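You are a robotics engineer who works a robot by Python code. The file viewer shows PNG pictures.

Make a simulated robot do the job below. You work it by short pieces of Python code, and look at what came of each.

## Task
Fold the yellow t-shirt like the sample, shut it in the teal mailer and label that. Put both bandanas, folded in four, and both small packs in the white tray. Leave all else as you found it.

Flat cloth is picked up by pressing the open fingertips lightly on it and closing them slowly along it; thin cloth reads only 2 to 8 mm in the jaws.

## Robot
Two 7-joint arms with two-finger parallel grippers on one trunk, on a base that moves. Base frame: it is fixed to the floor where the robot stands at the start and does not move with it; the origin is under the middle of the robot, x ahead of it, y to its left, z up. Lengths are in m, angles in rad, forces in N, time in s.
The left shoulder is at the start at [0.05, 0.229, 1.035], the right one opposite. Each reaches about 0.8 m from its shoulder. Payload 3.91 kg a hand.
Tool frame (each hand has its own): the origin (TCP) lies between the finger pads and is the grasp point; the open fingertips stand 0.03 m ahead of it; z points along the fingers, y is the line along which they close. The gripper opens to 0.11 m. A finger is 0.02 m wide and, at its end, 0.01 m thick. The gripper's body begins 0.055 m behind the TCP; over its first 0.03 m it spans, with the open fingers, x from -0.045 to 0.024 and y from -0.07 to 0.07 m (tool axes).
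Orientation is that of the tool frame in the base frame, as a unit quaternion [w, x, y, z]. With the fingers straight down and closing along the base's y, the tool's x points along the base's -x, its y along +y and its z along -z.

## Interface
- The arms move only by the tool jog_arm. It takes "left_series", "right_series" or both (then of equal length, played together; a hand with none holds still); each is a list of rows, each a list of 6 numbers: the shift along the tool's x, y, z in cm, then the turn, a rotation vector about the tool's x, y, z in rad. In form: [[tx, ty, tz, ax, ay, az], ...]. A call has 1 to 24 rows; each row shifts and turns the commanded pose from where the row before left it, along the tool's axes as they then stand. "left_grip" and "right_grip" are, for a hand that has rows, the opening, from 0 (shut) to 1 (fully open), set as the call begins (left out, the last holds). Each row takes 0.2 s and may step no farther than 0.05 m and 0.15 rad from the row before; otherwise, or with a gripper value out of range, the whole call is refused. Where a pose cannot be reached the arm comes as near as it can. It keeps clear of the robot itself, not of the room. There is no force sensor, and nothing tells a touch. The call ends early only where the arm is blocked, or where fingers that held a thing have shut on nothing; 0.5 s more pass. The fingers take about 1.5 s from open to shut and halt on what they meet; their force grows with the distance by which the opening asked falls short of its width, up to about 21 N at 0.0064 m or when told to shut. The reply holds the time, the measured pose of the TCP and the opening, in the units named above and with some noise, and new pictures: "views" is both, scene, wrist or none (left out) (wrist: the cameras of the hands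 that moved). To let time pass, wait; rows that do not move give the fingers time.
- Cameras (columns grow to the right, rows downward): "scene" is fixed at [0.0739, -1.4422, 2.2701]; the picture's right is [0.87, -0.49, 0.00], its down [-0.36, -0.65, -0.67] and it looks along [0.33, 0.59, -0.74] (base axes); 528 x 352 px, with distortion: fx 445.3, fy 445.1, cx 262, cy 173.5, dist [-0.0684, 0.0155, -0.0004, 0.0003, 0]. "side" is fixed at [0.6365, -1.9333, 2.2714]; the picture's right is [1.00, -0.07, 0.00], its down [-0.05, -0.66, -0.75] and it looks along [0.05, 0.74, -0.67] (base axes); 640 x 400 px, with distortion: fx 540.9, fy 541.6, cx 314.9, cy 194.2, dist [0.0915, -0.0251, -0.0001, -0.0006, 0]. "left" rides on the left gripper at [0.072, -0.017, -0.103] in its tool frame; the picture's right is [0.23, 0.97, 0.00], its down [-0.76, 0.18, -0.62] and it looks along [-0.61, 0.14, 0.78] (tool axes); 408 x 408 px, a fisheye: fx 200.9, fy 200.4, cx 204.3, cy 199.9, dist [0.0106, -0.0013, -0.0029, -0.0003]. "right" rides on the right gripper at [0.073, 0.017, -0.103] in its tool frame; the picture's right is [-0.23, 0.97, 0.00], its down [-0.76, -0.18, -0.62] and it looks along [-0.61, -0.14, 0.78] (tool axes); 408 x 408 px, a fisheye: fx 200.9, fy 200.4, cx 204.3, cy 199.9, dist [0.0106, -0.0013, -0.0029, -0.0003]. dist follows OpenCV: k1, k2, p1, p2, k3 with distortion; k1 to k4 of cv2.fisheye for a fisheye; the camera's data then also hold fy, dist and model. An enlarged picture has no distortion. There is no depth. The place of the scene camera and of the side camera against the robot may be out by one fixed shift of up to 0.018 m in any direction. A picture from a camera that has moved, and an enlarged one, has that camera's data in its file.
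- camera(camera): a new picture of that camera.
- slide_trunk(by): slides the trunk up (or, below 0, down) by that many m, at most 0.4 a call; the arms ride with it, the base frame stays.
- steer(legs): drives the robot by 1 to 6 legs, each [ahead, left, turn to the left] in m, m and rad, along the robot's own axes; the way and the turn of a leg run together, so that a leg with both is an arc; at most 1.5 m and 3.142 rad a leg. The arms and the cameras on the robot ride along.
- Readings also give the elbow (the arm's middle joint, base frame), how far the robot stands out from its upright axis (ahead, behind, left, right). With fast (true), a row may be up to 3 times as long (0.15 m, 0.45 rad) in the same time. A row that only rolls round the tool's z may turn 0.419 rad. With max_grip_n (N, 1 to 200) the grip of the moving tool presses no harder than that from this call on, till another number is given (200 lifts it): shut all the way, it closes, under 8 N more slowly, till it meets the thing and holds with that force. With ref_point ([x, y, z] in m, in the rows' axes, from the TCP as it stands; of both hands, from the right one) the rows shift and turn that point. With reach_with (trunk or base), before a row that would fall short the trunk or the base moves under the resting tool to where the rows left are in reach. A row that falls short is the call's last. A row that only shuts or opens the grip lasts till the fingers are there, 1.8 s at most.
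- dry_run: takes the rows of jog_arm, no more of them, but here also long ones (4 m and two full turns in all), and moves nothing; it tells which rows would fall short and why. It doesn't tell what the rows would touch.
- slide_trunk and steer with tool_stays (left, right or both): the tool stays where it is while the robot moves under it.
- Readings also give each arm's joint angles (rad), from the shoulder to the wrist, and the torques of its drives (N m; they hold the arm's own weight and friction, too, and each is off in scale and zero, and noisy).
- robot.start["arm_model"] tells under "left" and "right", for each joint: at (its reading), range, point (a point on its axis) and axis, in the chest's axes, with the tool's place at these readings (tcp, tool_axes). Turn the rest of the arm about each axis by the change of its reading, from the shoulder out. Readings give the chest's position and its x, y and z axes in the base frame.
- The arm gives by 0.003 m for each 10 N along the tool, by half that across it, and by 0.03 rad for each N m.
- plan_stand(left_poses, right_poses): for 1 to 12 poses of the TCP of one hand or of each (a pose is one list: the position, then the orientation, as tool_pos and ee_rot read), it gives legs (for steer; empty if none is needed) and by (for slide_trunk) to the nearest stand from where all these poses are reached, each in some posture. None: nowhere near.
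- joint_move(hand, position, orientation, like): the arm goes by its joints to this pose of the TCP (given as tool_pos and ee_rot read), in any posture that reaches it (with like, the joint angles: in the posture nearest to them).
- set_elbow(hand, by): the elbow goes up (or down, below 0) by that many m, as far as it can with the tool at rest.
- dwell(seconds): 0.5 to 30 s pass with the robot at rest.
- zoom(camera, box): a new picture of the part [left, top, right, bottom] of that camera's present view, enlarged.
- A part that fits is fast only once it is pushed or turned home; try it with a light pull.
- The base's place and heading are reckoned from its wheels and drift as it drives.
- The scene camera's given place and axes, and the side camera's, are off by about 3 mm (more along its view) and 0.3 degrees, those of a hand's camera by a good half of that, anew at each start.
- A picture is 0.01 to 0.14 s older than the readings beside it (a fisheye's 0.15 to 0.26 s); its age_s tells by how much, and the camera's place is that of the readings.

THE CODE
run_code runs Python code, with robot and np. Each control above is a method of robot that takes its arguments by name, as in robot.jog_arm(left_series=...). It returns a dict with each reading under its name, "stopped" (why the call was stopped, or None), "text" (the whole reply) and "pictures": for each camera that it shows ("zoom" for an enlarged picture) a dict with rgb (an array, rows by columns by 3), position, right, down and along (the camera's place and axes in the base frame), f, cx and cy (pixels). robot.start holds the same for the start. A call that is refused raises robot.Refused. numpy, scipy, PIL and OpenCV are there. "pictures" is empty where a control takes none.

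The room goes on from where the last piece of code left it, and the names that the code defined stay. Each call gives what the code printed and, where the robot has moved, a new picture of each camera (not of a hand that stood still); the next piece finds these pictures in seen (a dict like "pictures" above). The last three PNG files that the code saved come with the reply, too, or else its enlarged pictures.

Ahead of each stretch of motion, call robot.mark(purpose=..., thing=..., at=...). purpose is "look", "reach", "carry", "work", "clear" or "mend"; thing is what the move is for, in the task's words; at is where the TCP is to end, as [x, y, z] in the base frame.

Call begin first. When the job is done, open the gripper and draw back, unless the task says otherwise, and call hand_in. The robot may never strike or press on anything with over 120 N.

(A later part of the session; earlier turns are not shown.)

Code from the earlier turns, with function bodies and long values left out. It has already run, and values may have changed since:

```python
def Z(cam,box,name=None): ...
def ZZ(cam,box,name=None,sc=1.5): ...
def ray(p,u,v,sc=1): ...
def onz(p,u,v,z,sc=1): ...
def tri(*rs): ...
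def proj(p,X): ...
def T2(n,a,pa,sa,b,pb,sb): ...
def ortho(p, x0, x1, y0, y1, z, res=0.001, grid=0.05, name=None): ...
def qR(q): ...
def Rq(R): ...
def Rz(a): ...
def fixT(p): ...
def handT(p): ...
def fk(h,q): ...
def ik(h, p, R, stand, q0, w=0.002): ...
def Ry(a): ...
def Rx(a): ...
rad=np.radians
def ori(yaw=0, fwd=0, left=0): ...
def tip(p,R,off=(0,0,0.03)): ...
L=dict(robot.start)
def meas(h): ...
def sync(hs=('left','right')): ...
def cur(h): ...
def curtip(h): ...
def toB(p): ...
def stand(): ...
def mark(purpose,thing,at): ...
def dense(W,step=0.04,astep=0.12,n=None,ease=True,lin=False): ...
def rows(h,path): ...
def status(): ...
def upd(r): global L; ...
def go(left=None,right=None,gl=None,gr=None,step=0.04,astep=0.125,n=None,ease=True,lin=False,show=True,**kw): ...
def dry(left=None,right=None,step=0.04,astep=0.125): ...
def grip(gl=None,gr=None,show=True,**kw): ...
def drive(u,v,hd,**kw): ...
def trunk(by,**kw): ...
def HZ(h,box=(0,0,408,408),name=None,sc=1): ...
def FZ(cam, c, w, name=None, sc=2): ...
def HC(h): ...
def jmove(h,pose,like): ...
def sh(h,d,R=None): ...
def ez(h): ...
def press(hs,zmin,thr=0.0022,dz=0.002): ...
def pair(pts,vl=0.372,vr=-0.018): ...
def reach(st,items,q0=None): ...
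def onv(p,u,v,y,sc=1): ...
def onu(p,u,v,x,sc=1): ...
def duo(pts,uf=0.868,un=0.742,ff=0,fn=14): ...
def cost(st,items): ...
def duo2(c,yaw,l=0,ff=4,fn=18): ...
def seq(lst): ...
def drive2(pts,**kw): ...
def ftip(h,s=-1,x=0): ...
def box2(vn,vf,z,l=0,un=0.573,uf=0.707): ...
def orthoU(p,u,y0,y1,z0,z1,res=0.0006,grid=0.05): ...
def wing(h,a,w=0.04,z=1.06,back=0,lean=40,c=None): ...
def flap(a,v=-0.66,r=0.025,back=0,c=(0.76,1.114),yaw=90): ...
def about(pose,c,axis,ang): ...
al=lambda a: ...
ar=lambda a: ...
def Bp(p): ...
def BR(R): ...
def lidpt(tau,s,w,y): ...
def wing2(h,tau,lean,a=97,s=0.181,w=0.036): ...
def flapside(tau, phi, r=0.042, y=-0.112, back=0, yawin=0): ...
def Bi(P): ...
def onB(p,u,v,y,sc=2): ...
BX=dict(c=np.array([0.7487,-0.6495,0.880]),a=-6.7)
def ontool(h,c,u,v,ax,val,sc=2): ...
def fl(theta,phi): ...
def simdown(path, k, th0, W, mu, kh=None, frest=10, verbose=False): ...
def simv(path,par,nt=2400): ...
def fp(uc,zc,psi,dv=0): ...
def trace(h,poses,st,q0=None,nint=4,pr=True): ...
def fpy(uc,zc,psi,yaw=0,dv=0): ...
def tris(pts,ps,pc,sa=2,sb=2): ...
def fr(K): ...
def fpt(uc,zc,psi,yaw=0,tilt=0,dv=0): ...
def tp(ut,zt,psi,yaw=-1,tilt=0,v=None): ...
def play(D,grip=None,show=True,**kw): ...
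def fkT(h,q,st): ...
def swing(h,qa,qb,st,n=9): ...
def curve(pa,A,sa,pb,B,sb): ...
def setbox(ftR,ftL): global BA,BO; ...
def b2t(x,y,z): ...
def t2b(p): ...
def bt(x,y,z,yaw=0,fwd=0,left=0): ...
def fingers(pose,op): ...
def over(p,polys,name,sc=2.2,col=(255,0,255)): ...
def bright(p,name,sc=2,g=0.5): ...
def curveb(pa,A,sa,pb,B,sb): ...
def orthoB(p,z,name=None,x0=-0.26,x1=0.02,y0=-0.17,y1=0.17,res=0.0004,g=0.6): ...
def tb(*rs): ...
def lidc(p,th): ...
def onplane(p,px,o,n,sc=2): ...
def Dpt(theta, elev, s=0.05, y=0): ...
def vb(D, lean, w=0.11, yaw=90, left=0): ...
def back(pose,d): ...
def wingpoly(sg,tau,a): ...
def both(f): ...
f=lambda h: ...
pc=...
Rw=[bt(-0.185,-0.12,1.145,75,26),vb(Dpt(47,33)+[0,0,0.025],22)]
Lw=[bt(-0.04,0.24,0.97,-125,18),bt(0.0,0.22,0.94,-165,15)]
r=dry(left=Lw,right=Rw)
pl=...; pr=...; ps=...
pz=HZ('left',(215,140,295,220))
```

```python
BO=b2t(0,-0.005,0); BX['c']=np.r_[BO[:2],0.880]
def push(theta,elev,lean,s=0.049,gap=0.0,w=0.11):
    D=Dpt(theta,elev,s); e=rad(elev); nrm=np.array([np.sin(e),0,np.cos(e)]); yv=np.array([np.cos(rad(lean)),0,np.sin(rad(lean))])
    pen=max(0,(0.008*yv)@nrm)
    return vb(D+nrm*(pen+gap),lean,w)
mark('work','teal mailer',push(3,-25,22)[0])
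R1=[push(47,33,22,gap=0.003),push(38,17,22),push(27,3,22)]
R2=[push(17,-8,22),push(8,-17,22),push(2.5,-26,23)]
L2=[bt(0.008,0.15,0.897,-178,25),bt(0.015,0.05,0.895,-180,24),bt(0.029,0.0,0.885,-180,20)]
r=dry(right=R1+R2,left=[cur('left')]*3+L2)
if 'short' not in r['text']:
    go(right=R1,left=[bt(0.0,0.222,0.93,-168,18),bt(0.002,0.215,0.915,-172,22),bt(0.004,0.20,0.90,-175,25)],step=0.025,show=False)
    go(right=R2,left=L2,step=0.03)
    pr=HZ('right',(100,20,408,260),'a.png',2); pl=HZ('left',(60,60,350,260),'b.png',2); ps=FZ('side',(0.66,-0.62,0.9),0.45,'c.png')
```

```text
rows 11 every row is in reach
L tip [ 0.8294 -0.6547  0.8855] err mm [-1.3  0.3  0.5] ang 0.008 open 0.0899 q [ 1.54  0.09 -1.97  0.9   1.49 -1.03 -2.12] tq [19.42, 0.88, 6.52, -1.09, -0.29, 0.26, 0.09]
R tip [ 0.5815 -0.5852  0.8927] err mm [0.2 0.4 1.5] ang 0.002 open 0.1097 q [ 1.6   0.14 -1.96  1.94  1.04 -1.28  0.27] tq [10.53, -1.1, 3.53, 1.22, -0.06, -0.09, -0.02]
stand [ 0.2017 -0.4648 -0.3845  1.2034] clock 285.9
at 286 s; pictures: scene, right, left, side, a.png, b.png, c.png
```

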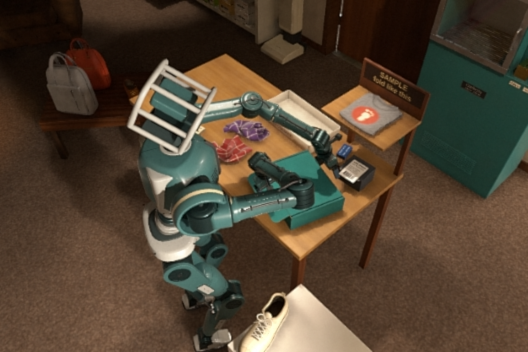

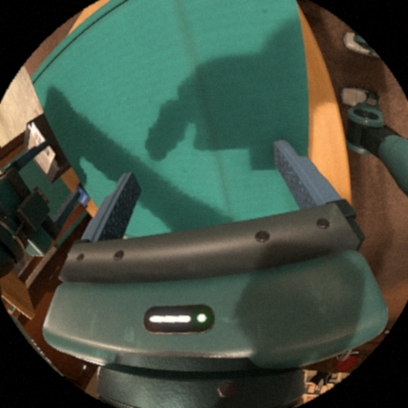

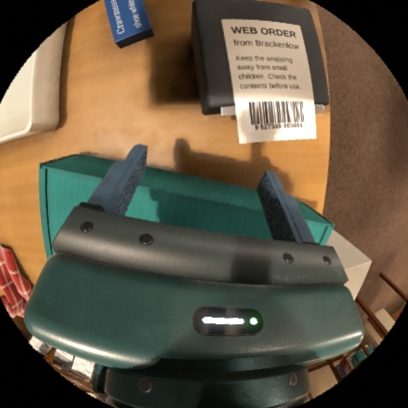

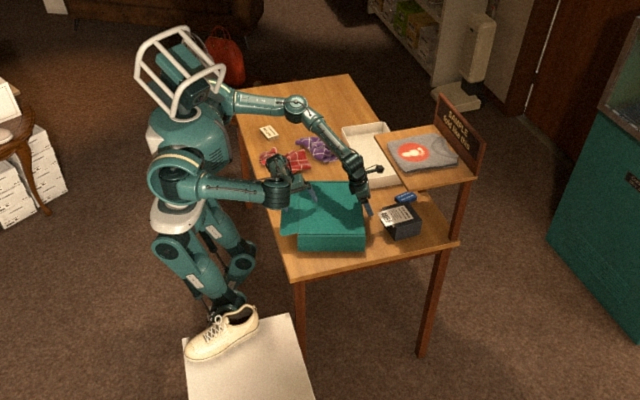

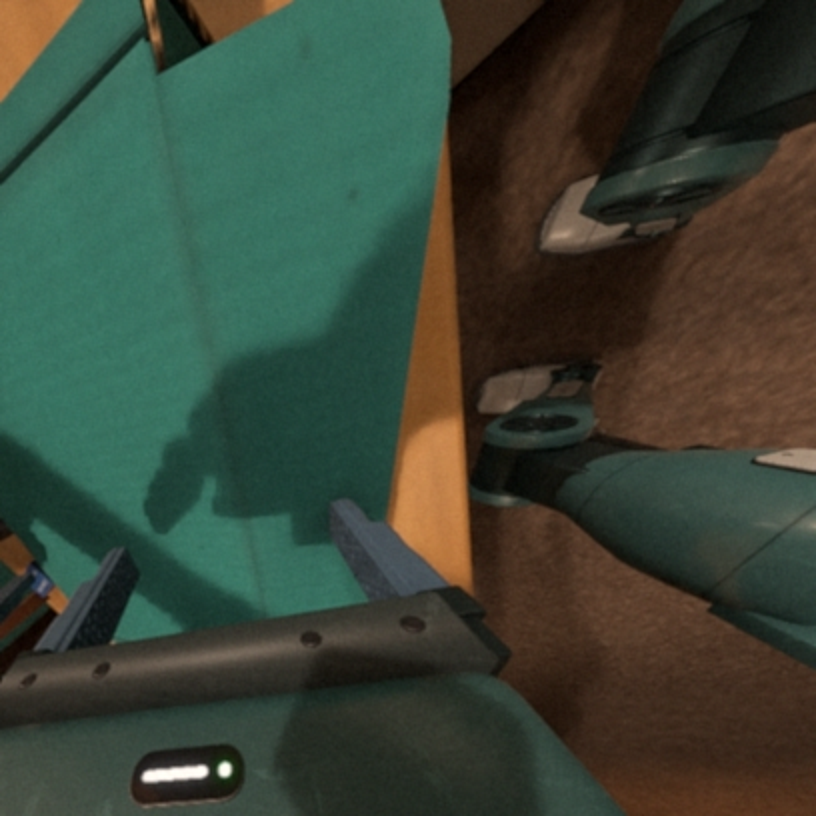

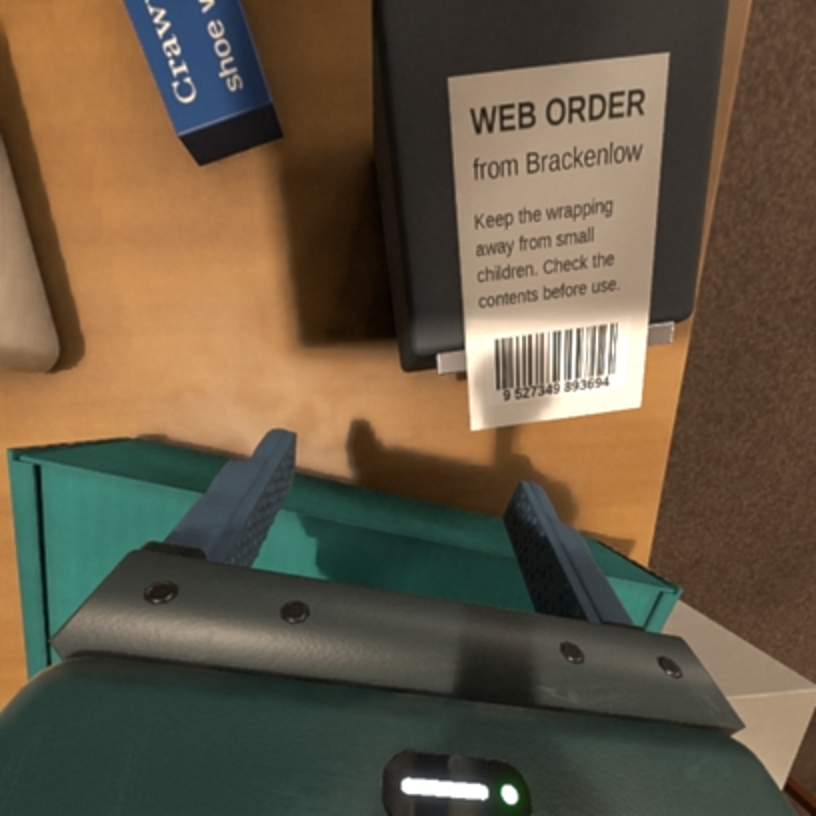

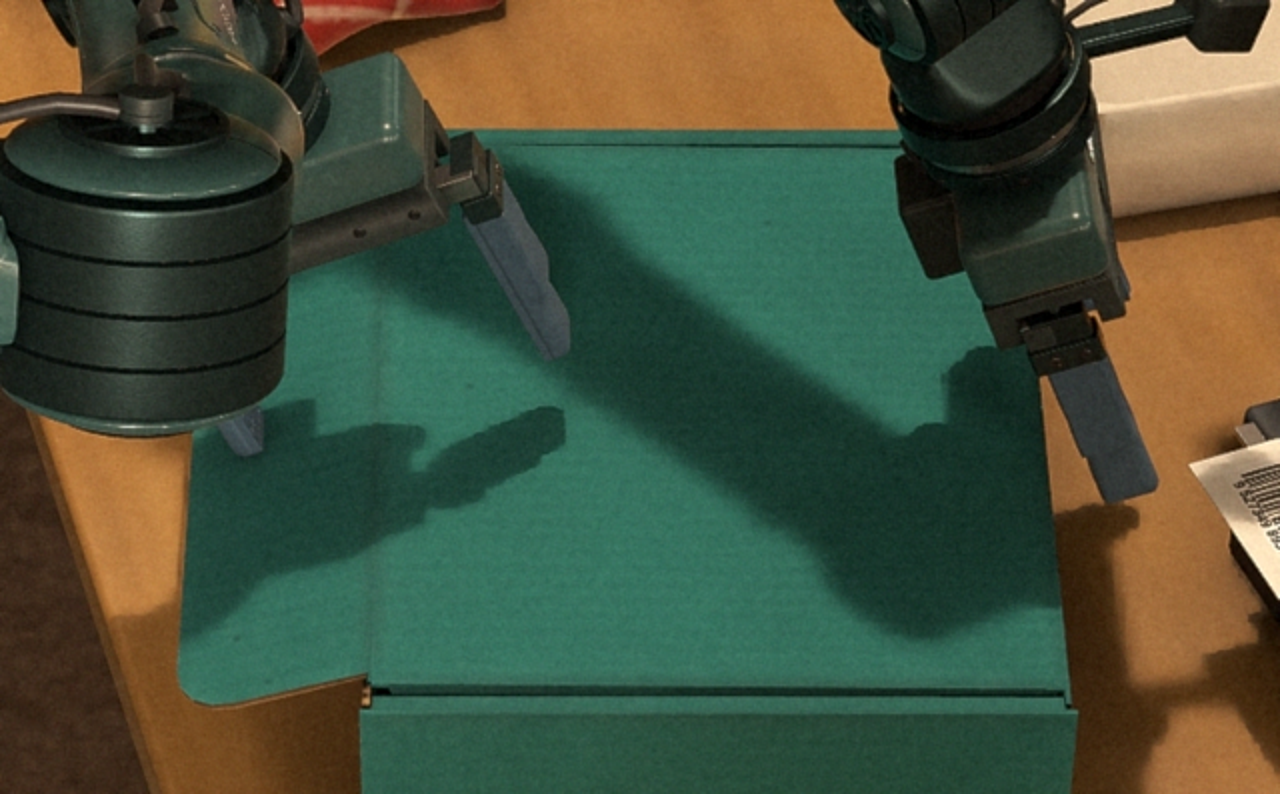

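```python
PL_label=pl
for n,p,px in (('ftR',ps,(360,711)),('btR',ps,(1077,711)),('L btL',pl,(8,449)),('L btR',pl,(683,590))): print(n,t2b(onz(p,*px,0.879,2)).round(4))
def prof(p,px,y,sc=2): return onplane(p,px,np.array([0,y,0]),np.array([0,1.,0]),sc).round(4)
print('crease',prof(ps,(367,675),-0.132),'flap',prof(ps,(215,705),-0.132),'tip',prof(ps,(177,668),-0.117))
print('finger edge seen',prof(ps,(263,453),-0.005),'model',t2b(cur('right')[0]+cur('right')[1]@[0,0.055,0.03]),t2b(cur('right')[0]+cur('right')[1]@[0,-0.055,0.03]))
print('left finger seen',prof(ps,(1107,503),-0.05),prof(ps,(1158,488),-0.05),prof(ps,(1083,457),-0.055),prof(ps,(1050,378),-0.058),t2b(curtip('left')))
```

```text
ftR [-0.2429 -0.1441  0.879 ]
btR [-0.0003 -0.1471  0.879 ]
L btL [0.0073 0.1509 0.879 ]
L btR [-0.0018 -0.1544  0.879 ]
crease [-0.2406 -0.132   0.8839] flap [-0.2927 -0.132   0.8699] tip [-0.3061 -0.117   0.8727]
finger edge seen [-0.2796 -0.005   0.8675] model [-0.2805 -0.      0.8697] [-0.1792 -0.      0.9126]
left finger seen [ 0.0181 -0.05    0.8826] [ 0.0355 -0.05    0.8897] [ 0.0075 -0.055   0.9098] [-0.0066 -0.058   0.9501] [ 0.029 -0.     0.885]
at 286 s; pictures: none, as the robot has not moved
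```

```python
def Dpt(theta,elev,s=0.045,y=0):
    t,e=rad(theta),rad(elev); C=np.array([-0.2375*np.cos(t),y,0.8795+0.2375*np.sin(t)])
    return C+s*np.array([-np.cos(e),0,np.sin(e)])+0.0015*np.array([np.sin(e),0,np.cos(e)])
go(left=[bt(0.028,0,0.865,-180,20),bt(0.0235,0,0.852,-180,20)],step=0.018,show=False)
go(right=[push(1.5,-40,24,0.045,-0.001),push(2.4,-55,25,0.045,-0.002),push(4.2,-68,26,0.045,-0.002)],step=0.009)
ps=FZ('side',(0.60,-0.66,0.88),0.3,'a.png'); pr=HZ('right',(150,0,370,220),'b.png',2); pc=FZ('scene',(0.62,-0.66,0.88),0.45,'c.png')
```

```text
L tip [ 0.8293 -0.6532  0.8543] err mm [3.6 0.5 2.2] ang 0.015 open 0.0902 q [ 1.48  0.08 -1.98  0.86  1.45 -0.98 -2.12] tq [14.69, -4.0, 6.96, 2.84, 1.05, -0.87, 0.43]
R tip [ 0.5995 -0.5899  0.8793] err mm [-6.2  2.5  0.5] ang 0.029 open 0.11 q [ 1.58  0.13 -1.98  1.87  1.   -1.24  0.24] tq [14.72, 1.17, 4.95, -3.39, -2.65, -0.51, 0.01]
stand [ 0.2017 -0.4648 -0.3845  1.2033] clock 288.2
at 288 s; pictures: scene, right, left, side, a.png, b.png, c.png
```

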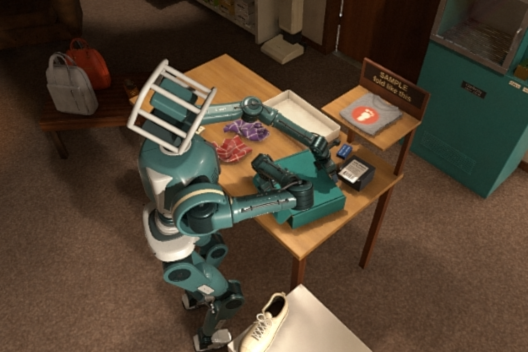

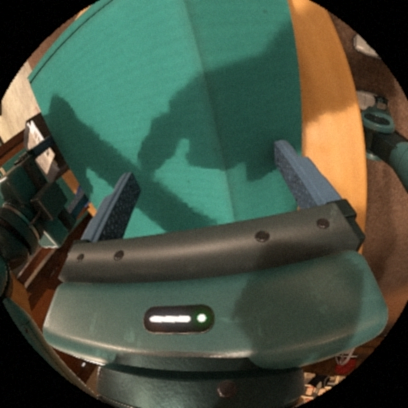

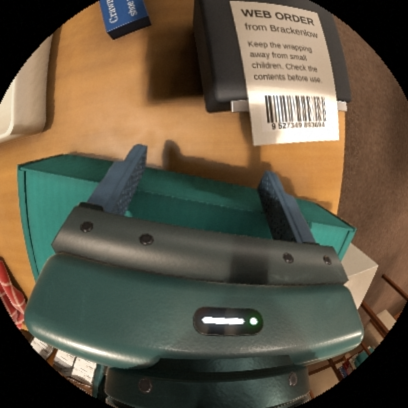

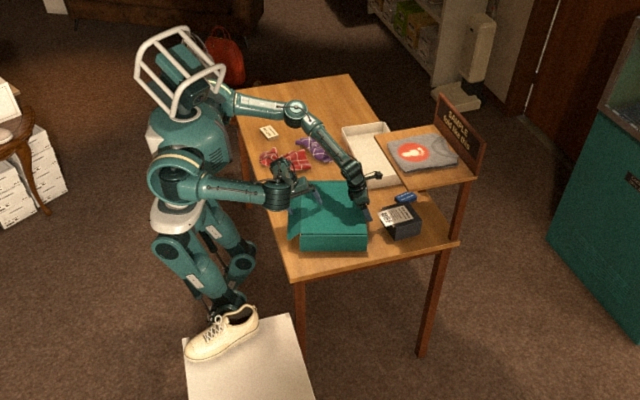

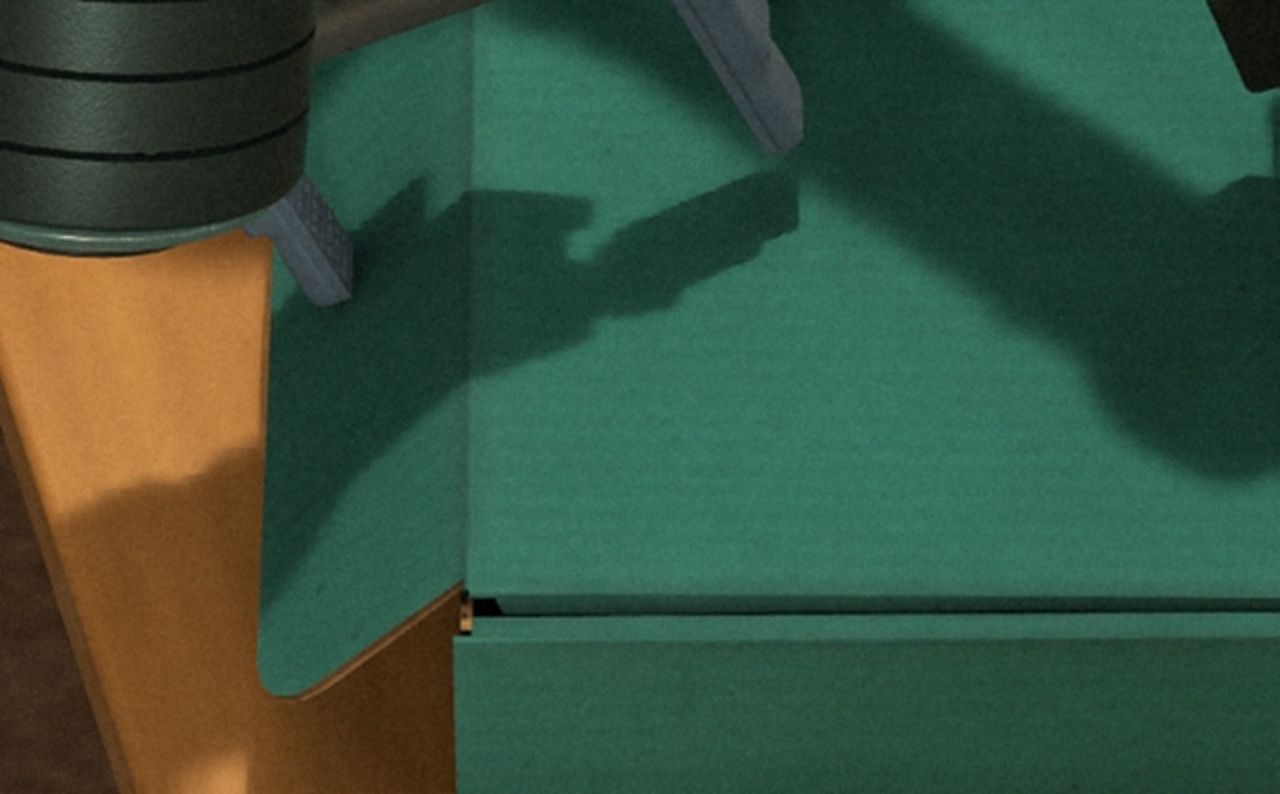

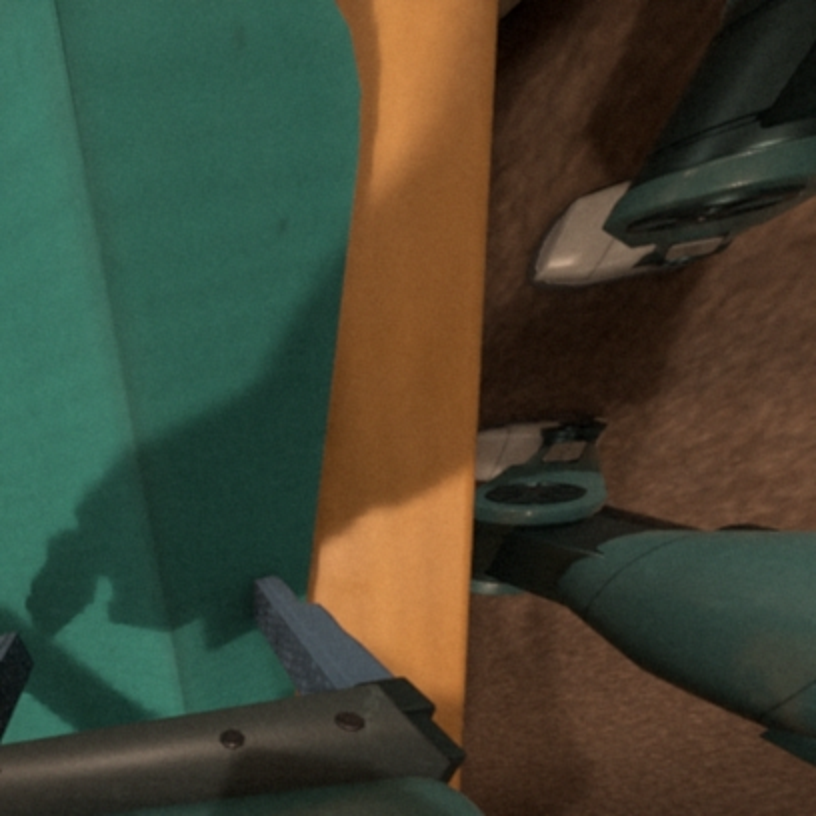

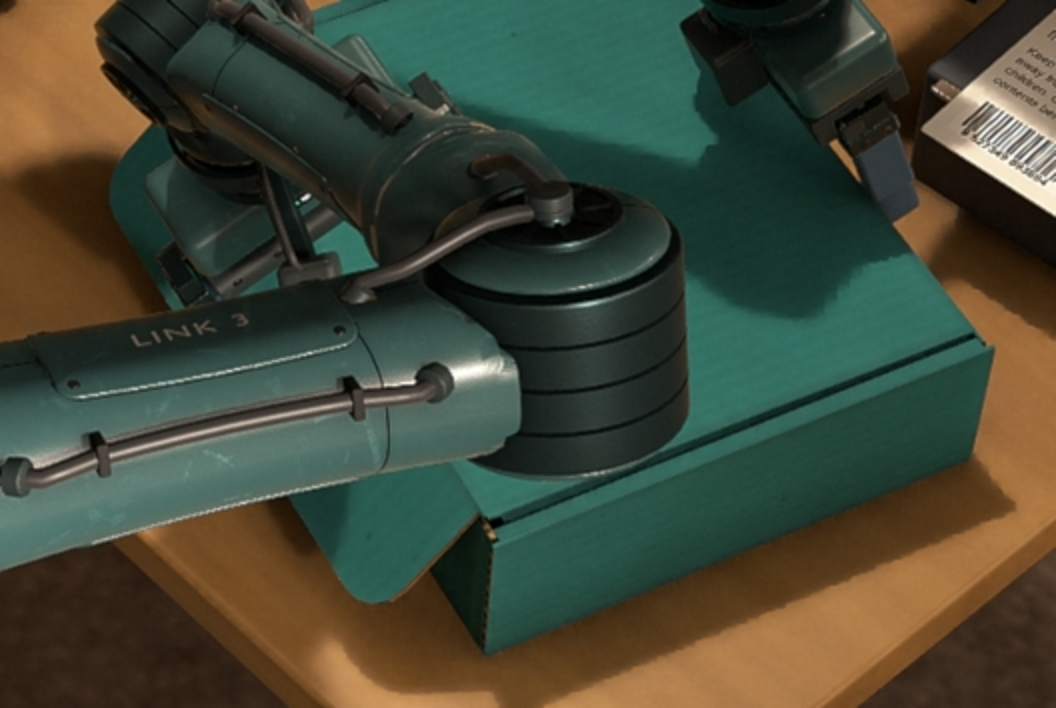

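```python
for n,a,b in (('ftR',(454,636),(496,544)),('crease',(466,582),(481,517)),('flap edge',(318,690),(403,593)),('fbR',None,(487,655))):
    if a: print(n,tb(ray(ps,*a,2),ray(pc,*b,2)))
print('btR',t2b(onz(pc,995,348,0.879,2)).round(4))
print('tip',prof(ps,(258,660),-0.115),'finger',prof(ps,(351,297),-0.003),'far',prof(ps,(772,153),-0.003))
def near(h,op=None):
    p,R=meas(h); op=L[h+'_opening'] if op is None else op; return [t2b(p+R@np.array([0,s*op/2,0.03])).round(4) for s in (1,-1)]
print(near('right'),'cmd',t2b(cur('right')[0]+cur('right')[1]@[0,0.055,0.03]).round(4))
def jac(h,pt):
    q=np.array(L[h+'_joint angles']); st=stand(); p0,R0,_=fkT(h,q,st); loc=R0.T@(pt-meas(h)[0]); J=[]
    for i in range(7):
        d=np.zeros(7); d[i]=1e-4; p,R,_=fkT(h,q+d,st); J.append((p+R@loc-p0-R0@loc)/1e-4)
    return np.array(J)
def force(h,pt,tq0,wt=(.3,.3,.5,.6,2,2,2)):
    J=jac(h,pt); d=np.array(L[h+'_joint torques'])-np.array(tq0); w=np.array(wt)
    F=np.linalg.lstsq(J*w[:,None],d*w,rcond=None)[0]; return (Rz(rad(BA)).T@F).round(1),(d-J@F).round(2)
TQL0=[19.0,0.3,6.8,-0.6,-0.25,0.1,0.05]; TQR0=[12.8,-0.6,4.6,0.9,-0.3,0.0,0.0]
print('right pushes',force('right',b2t(*near('right')[0]),TQR0)); print('left pushes',force('left',b2t(0.003,0,0.879),TQL0))
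```

```text
ftR (array([-0.2346, -0.1472,  0.8839]), np.float64(0.0006))
crease (array([-0.2325, -0.131 ,  0.8834]), np.float64(0.0005))
flap edge (array([-0.267 , -0.1301,  0.8484]), np.float64(0.0005))
btR [ 0.0091 -0.1448  0.879 ]
tip [-0.2818 -0.115   0.8421] finger [-0.2618 -0.003   0.8519] far [-0.1597 -0.003   0.8985]
[array([-0.2614,  0.0005,  0.8566]), array([-0.1611,  0.001 ,  0.9019])] cmd [-0.2533  0.      0.855 ]
right pushes (array([11.6,  0.7, -3.5]), array([-0.98, -0.57,  0.2 ,  0.21, -0.07, -0.05, -0.02]))
left pushes (array([-10.5,  -0.7,  -0.8]), array([-0.51, -1.39,  0.25, -0.01, -0.14, -0.09,  0.38]))
at 288 s; pictures: none, as the robot has not moved
```

```python
def pf(theta,elev,s,lean,ff,w=0.11): return vb(Dpt(theta,elev,s)+np.array([ff[0],0,ff[1]]),lean,w)
go(right=[pf(1,-47,0.055,28,(0.007,-0.005)),pf(2.4,-58,0.054,29,(0.011,-0.002)),pf(4.5,-70,0.054,30,(0.014,0))],step=0.007)
def look(tag=''):
    global ps,pc
    ps=FZ('side',(0.60,-0.66,0.88),0.3,'a.png'); pc=FZ('scene',(0.60,-0.68,0.88),0.3,'b.png')
    print('near/far tips',near('right'),'push',force('right',b2t(*near('right')[0]),TQR0)[0],'left',force('left',b2t(0.003,0,0.879),TQL0)[0])
look()
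```

```text
L tip [ 0.8318 -0.6529  0.8553] err mm [6.  0.6 3.2] ang 0.013 open 0.0899 q [ 1.5   0.07 -2.02  0.86  1.49 -0.96 -2.11] tq [12.36, -5.52, 6.55, 4.51, 1.55, -1.68, 0.26]
R tip [ 0.6062 -0.5908  0.8734] err mm [-7.8  3.7 -1.5] ang 0.040 open 0.11 q [ 1.58  0.11 -2.02  1.88  0.92 -1.24  0.29] tq [17.1, 2.03, 6.0, -4.46, -3.57, -1.16, 0.04]
stand [ 0.2017 -0.4648 -0.3845  1.2016] clock 290.5
near/far tips [array([-0.2532,  0.0014,  0.8477]), array([-0.1559,  0.002 ,  0.899 ])] push [15.4 -0.1  0.8] left [-16.2   0.7  -1.3]
at 290 s; pictures: scene, right, side, a.png, b.png
```

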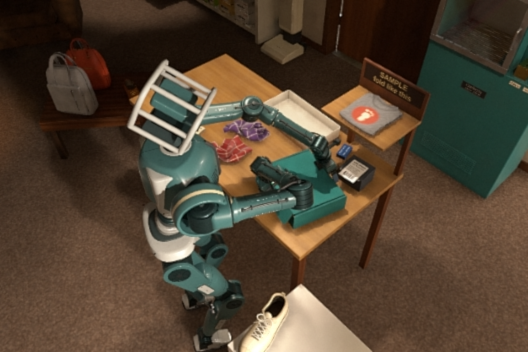

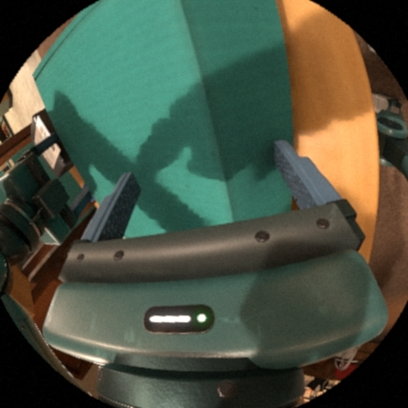

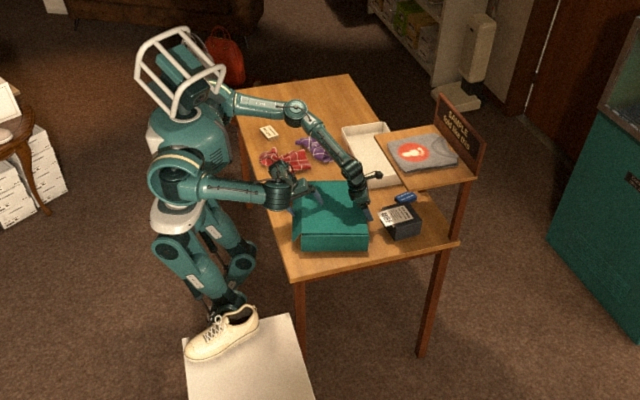

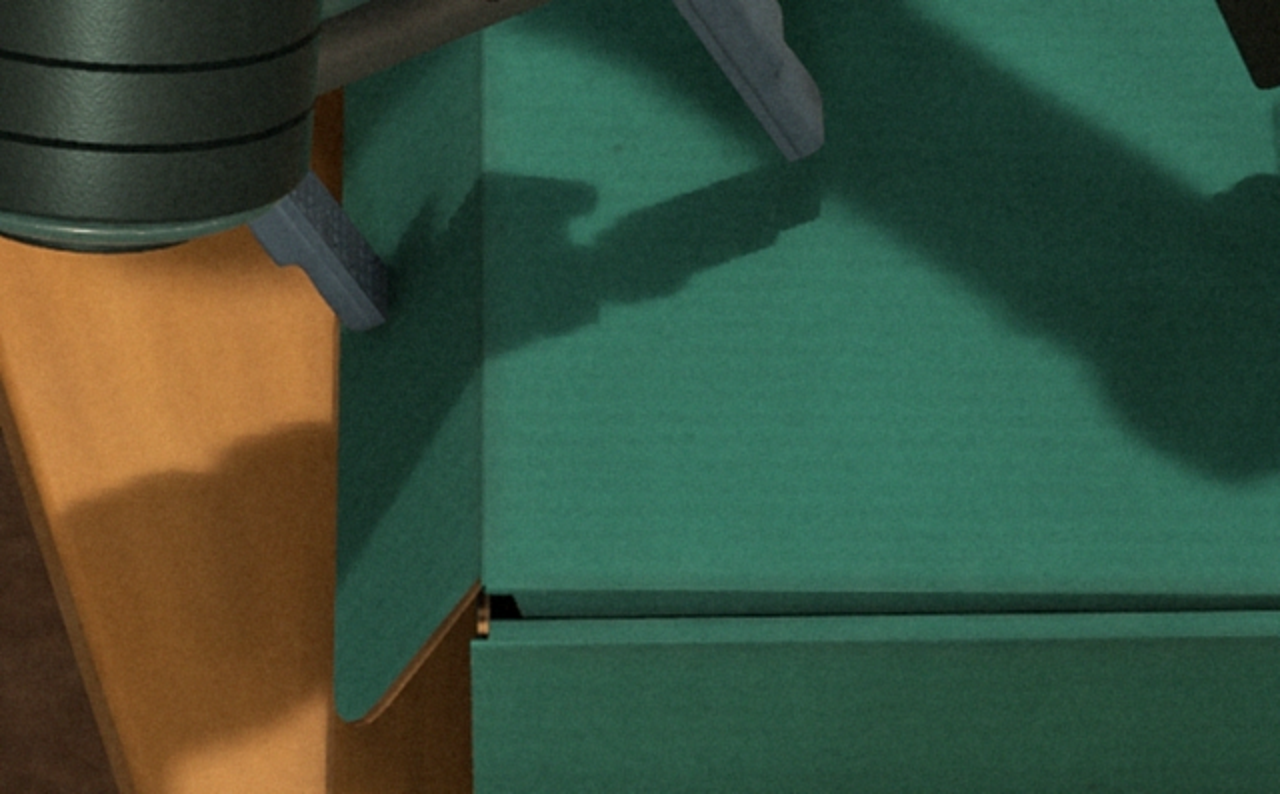

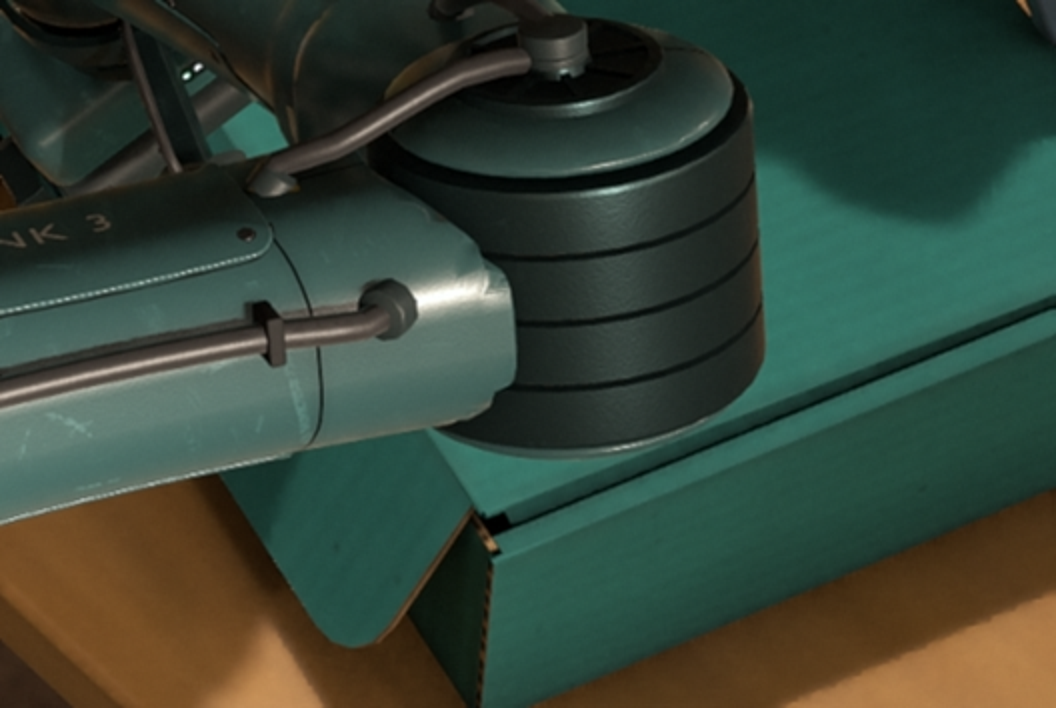

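```python
go(right=[pf(2.8,-65,0.044,29,(0.023,0.0)),pf(8,-73,0.044,26,(0.024,0.002))],left=[bt(0.0235,0,0.847,-180,20)]*2,step=0.007)
look()
```

```text
L tip [ 0.8341 -0.6533  0.8551] err mm [8.1 0.3 7.9] ang 0.021 open 0.0899 q [ 1.49  0.06 -2.02  0.84  1.49 -0.96 -2.12] tq [6.32, -7.15, 5.18, 6.37, 2.21, -2.3, 0.22]
R tip [ 0.6237 -0.5952  0.8947] err mm [-8.5  4.3 -1.8] ang 0.042 open 0.11 q [ 1.61  0.13 -1.96  1.8   1.08 -1.21  0.14] tq [18.4, 3.51, 5.93, -5.3, -4.13, -0.75, 0.0]
stand [ 0.2017 -0.4648 -0.3845  1.2016] clock 292.2
near/far tips [array([-0.2369,  0.0019,  0.8726]), array([-0.1361,  0.0024,  0.9168])] push [17.8 -0.6  0.9] left [-20.    0.7  -9. ]
at 292 s; pictures: scene, right, side, a.png, b.png
```

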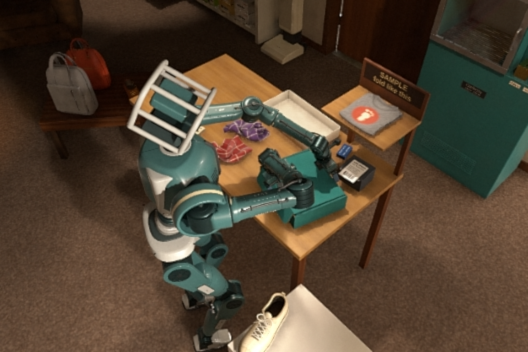

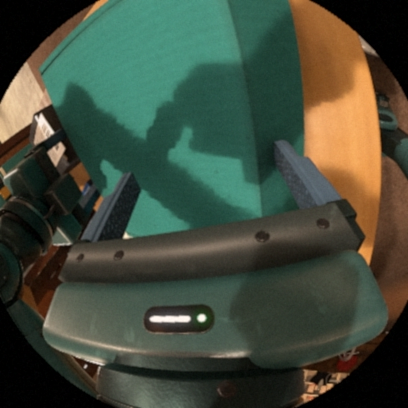

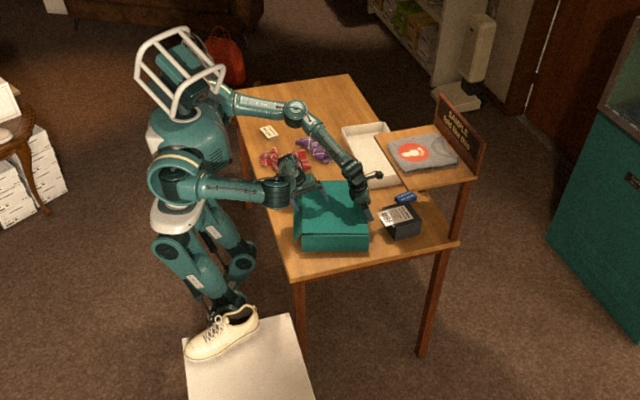

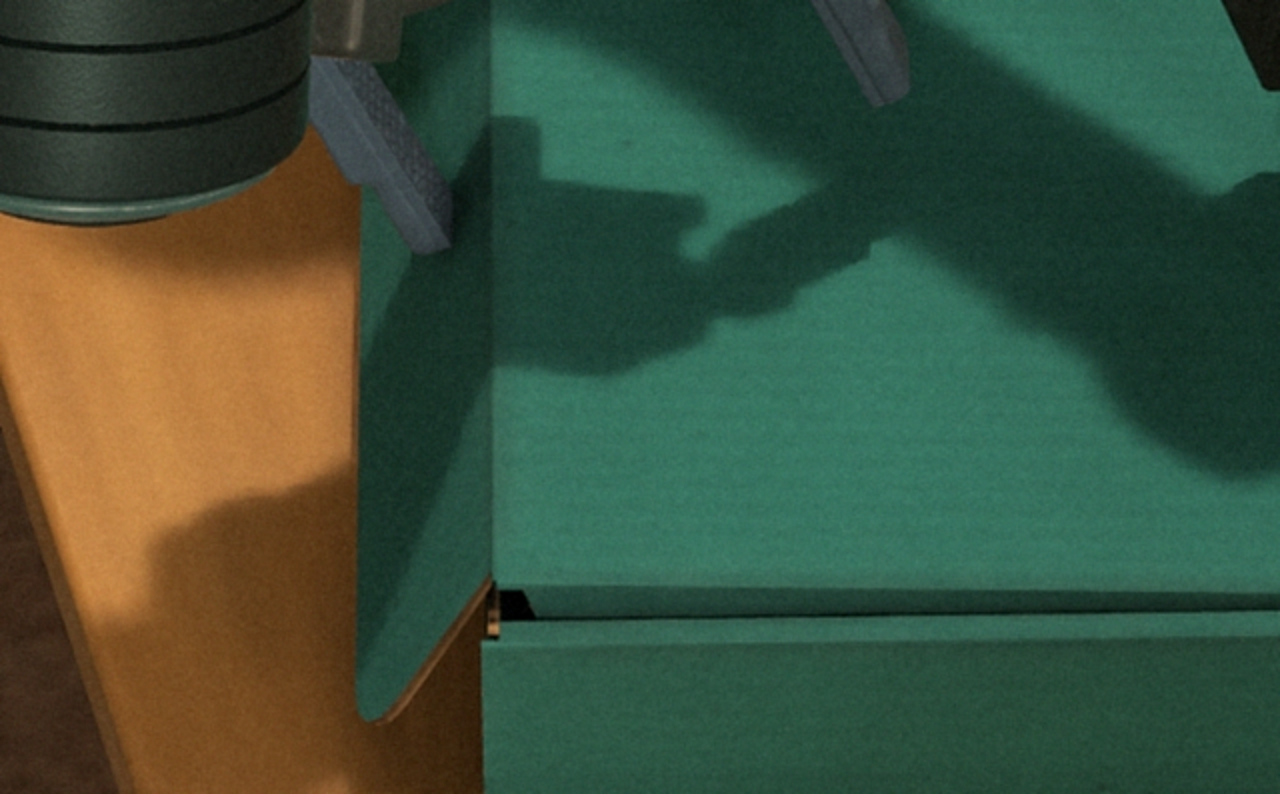

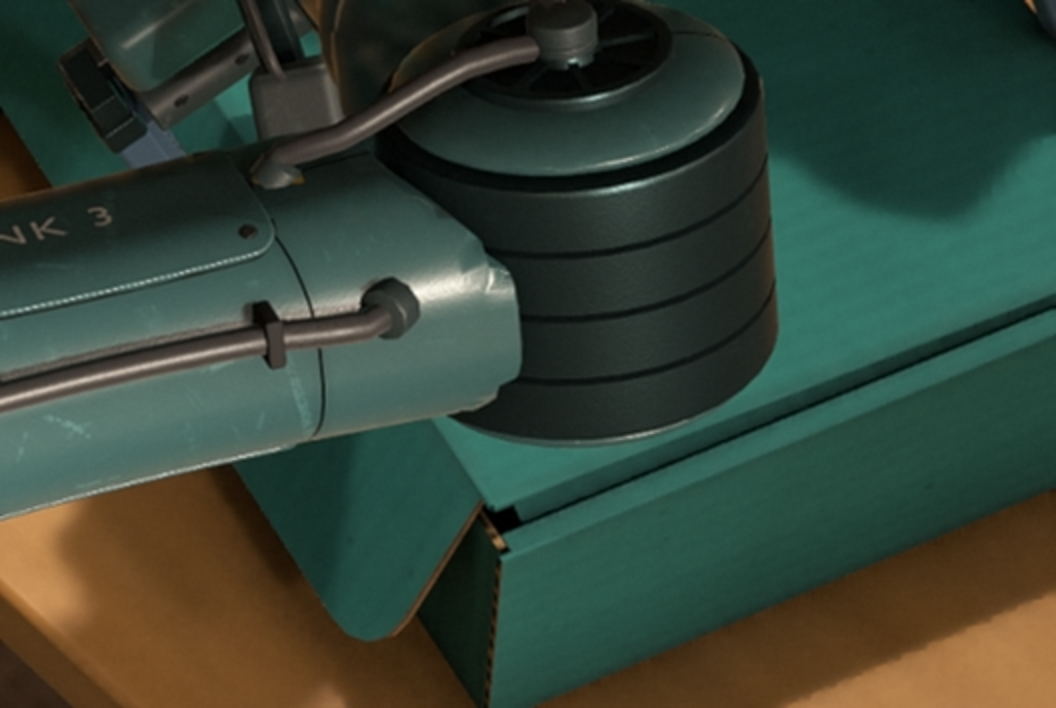

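```python
mark('work','teal mailer',vb((-0.31,0,0.842),33)[0])
go(right=[vb((-0.25,0,0.882),25),vb((-0.285,0,0.872),28),vb((-0.312,0,0.858),31),vb((-0.31,0,0.843),33)],step=0.02)
look()
```

```text
L tip [ 0.8266 -0.6544  0.8535] err mm [ 1.  -0.8  6.4] ang 0.008 open 0.0896 q [ 1.5   0.07 -2.02  0.87  1.5  -0.97 -2.1 ] tq [11.26, -0.95, 4.78, 0.47, 0.44, -0.48, 0.09]
R tip [ 0.5476 -0.5761  0.8739] err mm [-0.9  0.4  1. ] ang 0.004 open 0.11 q [ 1.57  0.06 -2.07  2.09  0.78 -1.41  0.56] tq [10.89, -1.29, 4.2, 1.69, -0.47, -0.37, 0.04]
stand [ 0.2017 -0.4648 -0.3845  1.1985] clock 293.9
near/far tips [array([-0.3112,  0.0003,  0.8441]), array([-0.2187,  0.0001,  0.9037])] push [ 0.1 -0.9  1.1] left [ -2.    0.2 -11.1]
at 294 s; pictures: scene, right, left, side, a.png, b.png
```

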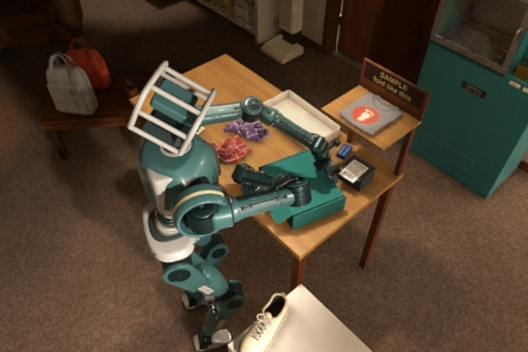

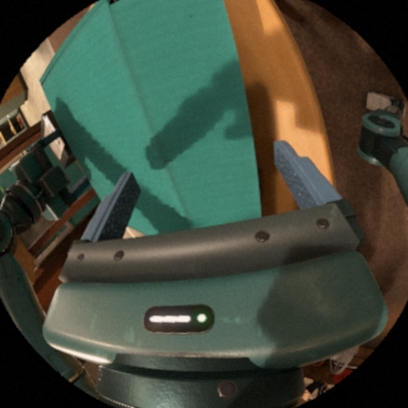

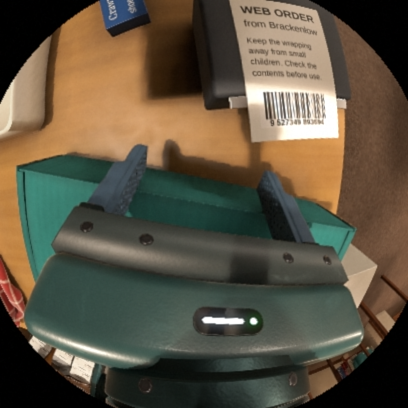

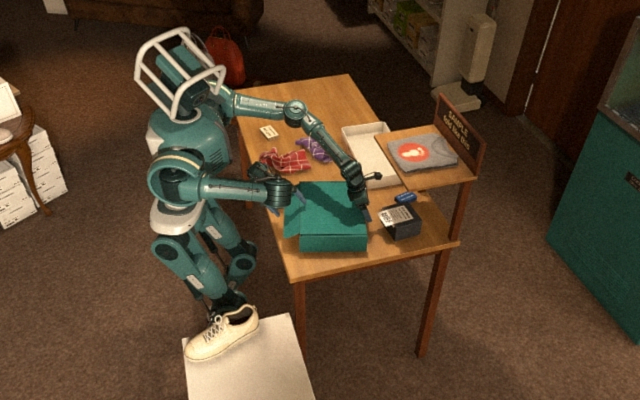

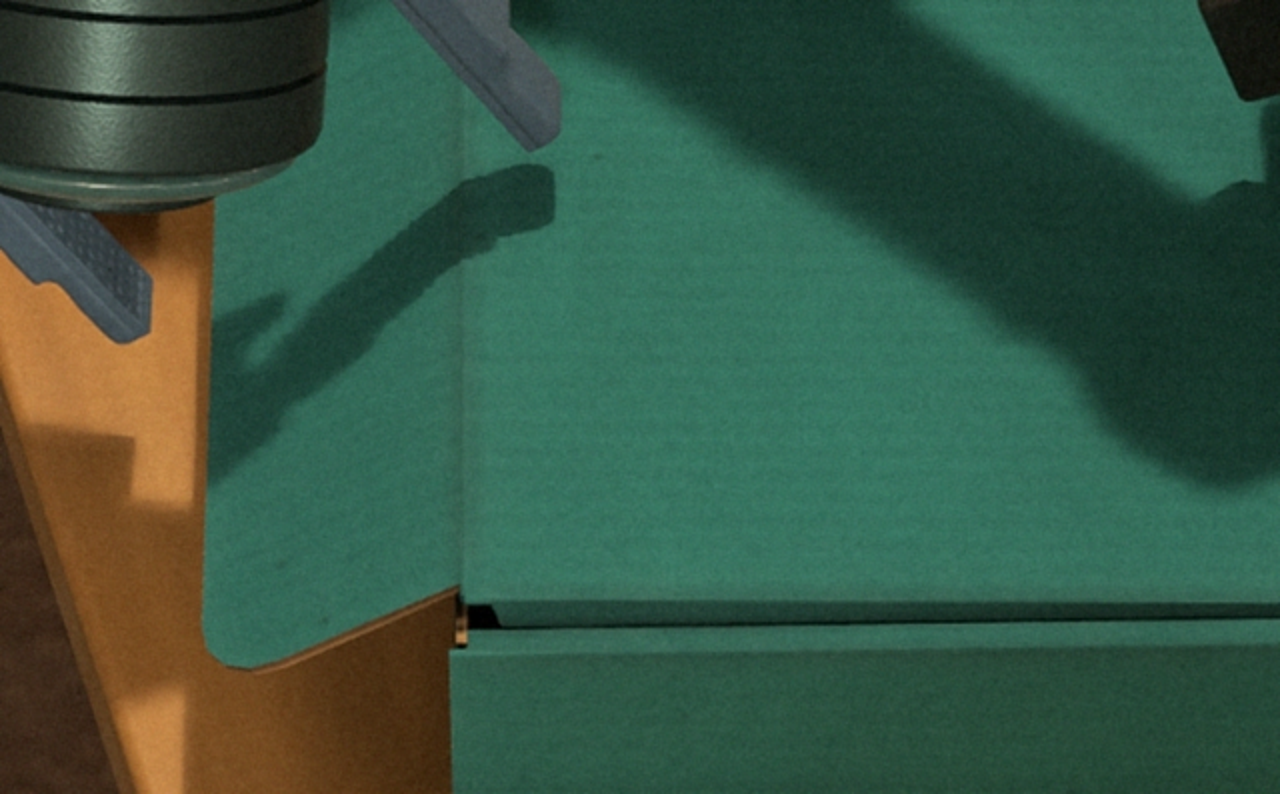

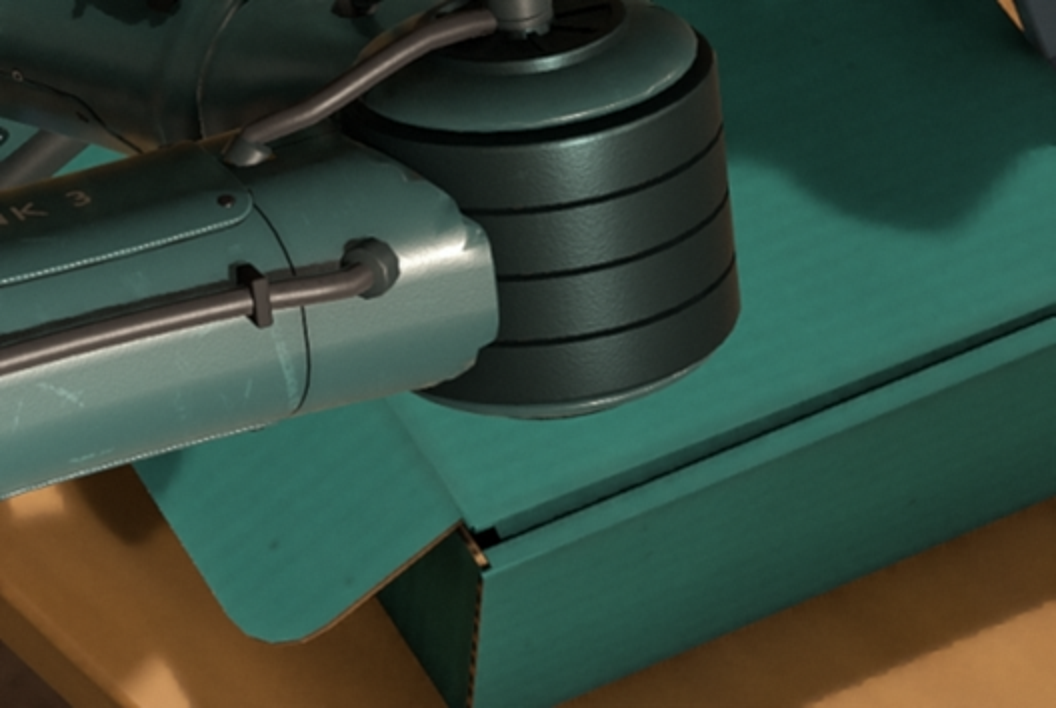

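```python
print('tip',prof(ps,(202,630),-0.115),'crease',prof(ps,(462,586),-0.131),'ftR',t2b(onz(ps,450,649,0.879,2)).round(4))
def edge(theta,elev,lean,ffx,ffz=0,p=0.010,w=0.11):
    t,e,b=rad(theta),rad(elev),rad(lean); T=np.array([-0.2375*np.cos(t)-0.068*np.cos(e),0,0.8795+0.2375*np.sin(t)+0.068*np.sin(e)])
    return vb(T+p*np.array([np.sin(b),0,-np.cos(b)])-0.001*np.array([np.cos(b),0,np.sin(b)])+np.array([ffx,0,ffz]),lean,w)
go(right=[edge(1.5,-30,33,0.004),edge(6,-37,31,0.012,0.002),edge(12,-47,30,0.014,0.002)],step=0.008)
look()
```

```text
tip [-0.2945 -0.115   0.8524] crease [-0.2332 -0.131   0.8827] ftR [-0.2359 -0.1473  0.879 ]
L tip [ 0.8289 -0.655   0.8536] err mm [ 3.2 -1.4  6.5] ang 0.014 open 0.0896 q [ 1.49  0.07 -2.02  0.86  1.49 -0.96 -2.11] tq [10.55, -2.78, 4.32, 3.23, 1.09, -1.96, 0.14]
R tip [ 0.5921 -0.5876  0.9027] err mm [-5.8  2.6  3. ] ang 0.013 open 0.11 q [ 1.65  0.11 -2.01  1.98  0.93 -1.3   0.37] tq [12.92, 2.46, 3.35, -3.28, -1.55, -0.46, 0.1]
stand [ 0.2017 -0.4648 -0.3845  1.2005] clock 296.0
near/far tips [array([-0.2663,  0.0005,  0.8747]), array([-0.1716,  0.0014,  0.9307])] push [ 9.4  0.4 -8.3] left [-12.7   3.7  -6.7]
at 296 s; pictures: scene, right, side, a.png, b.png
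```

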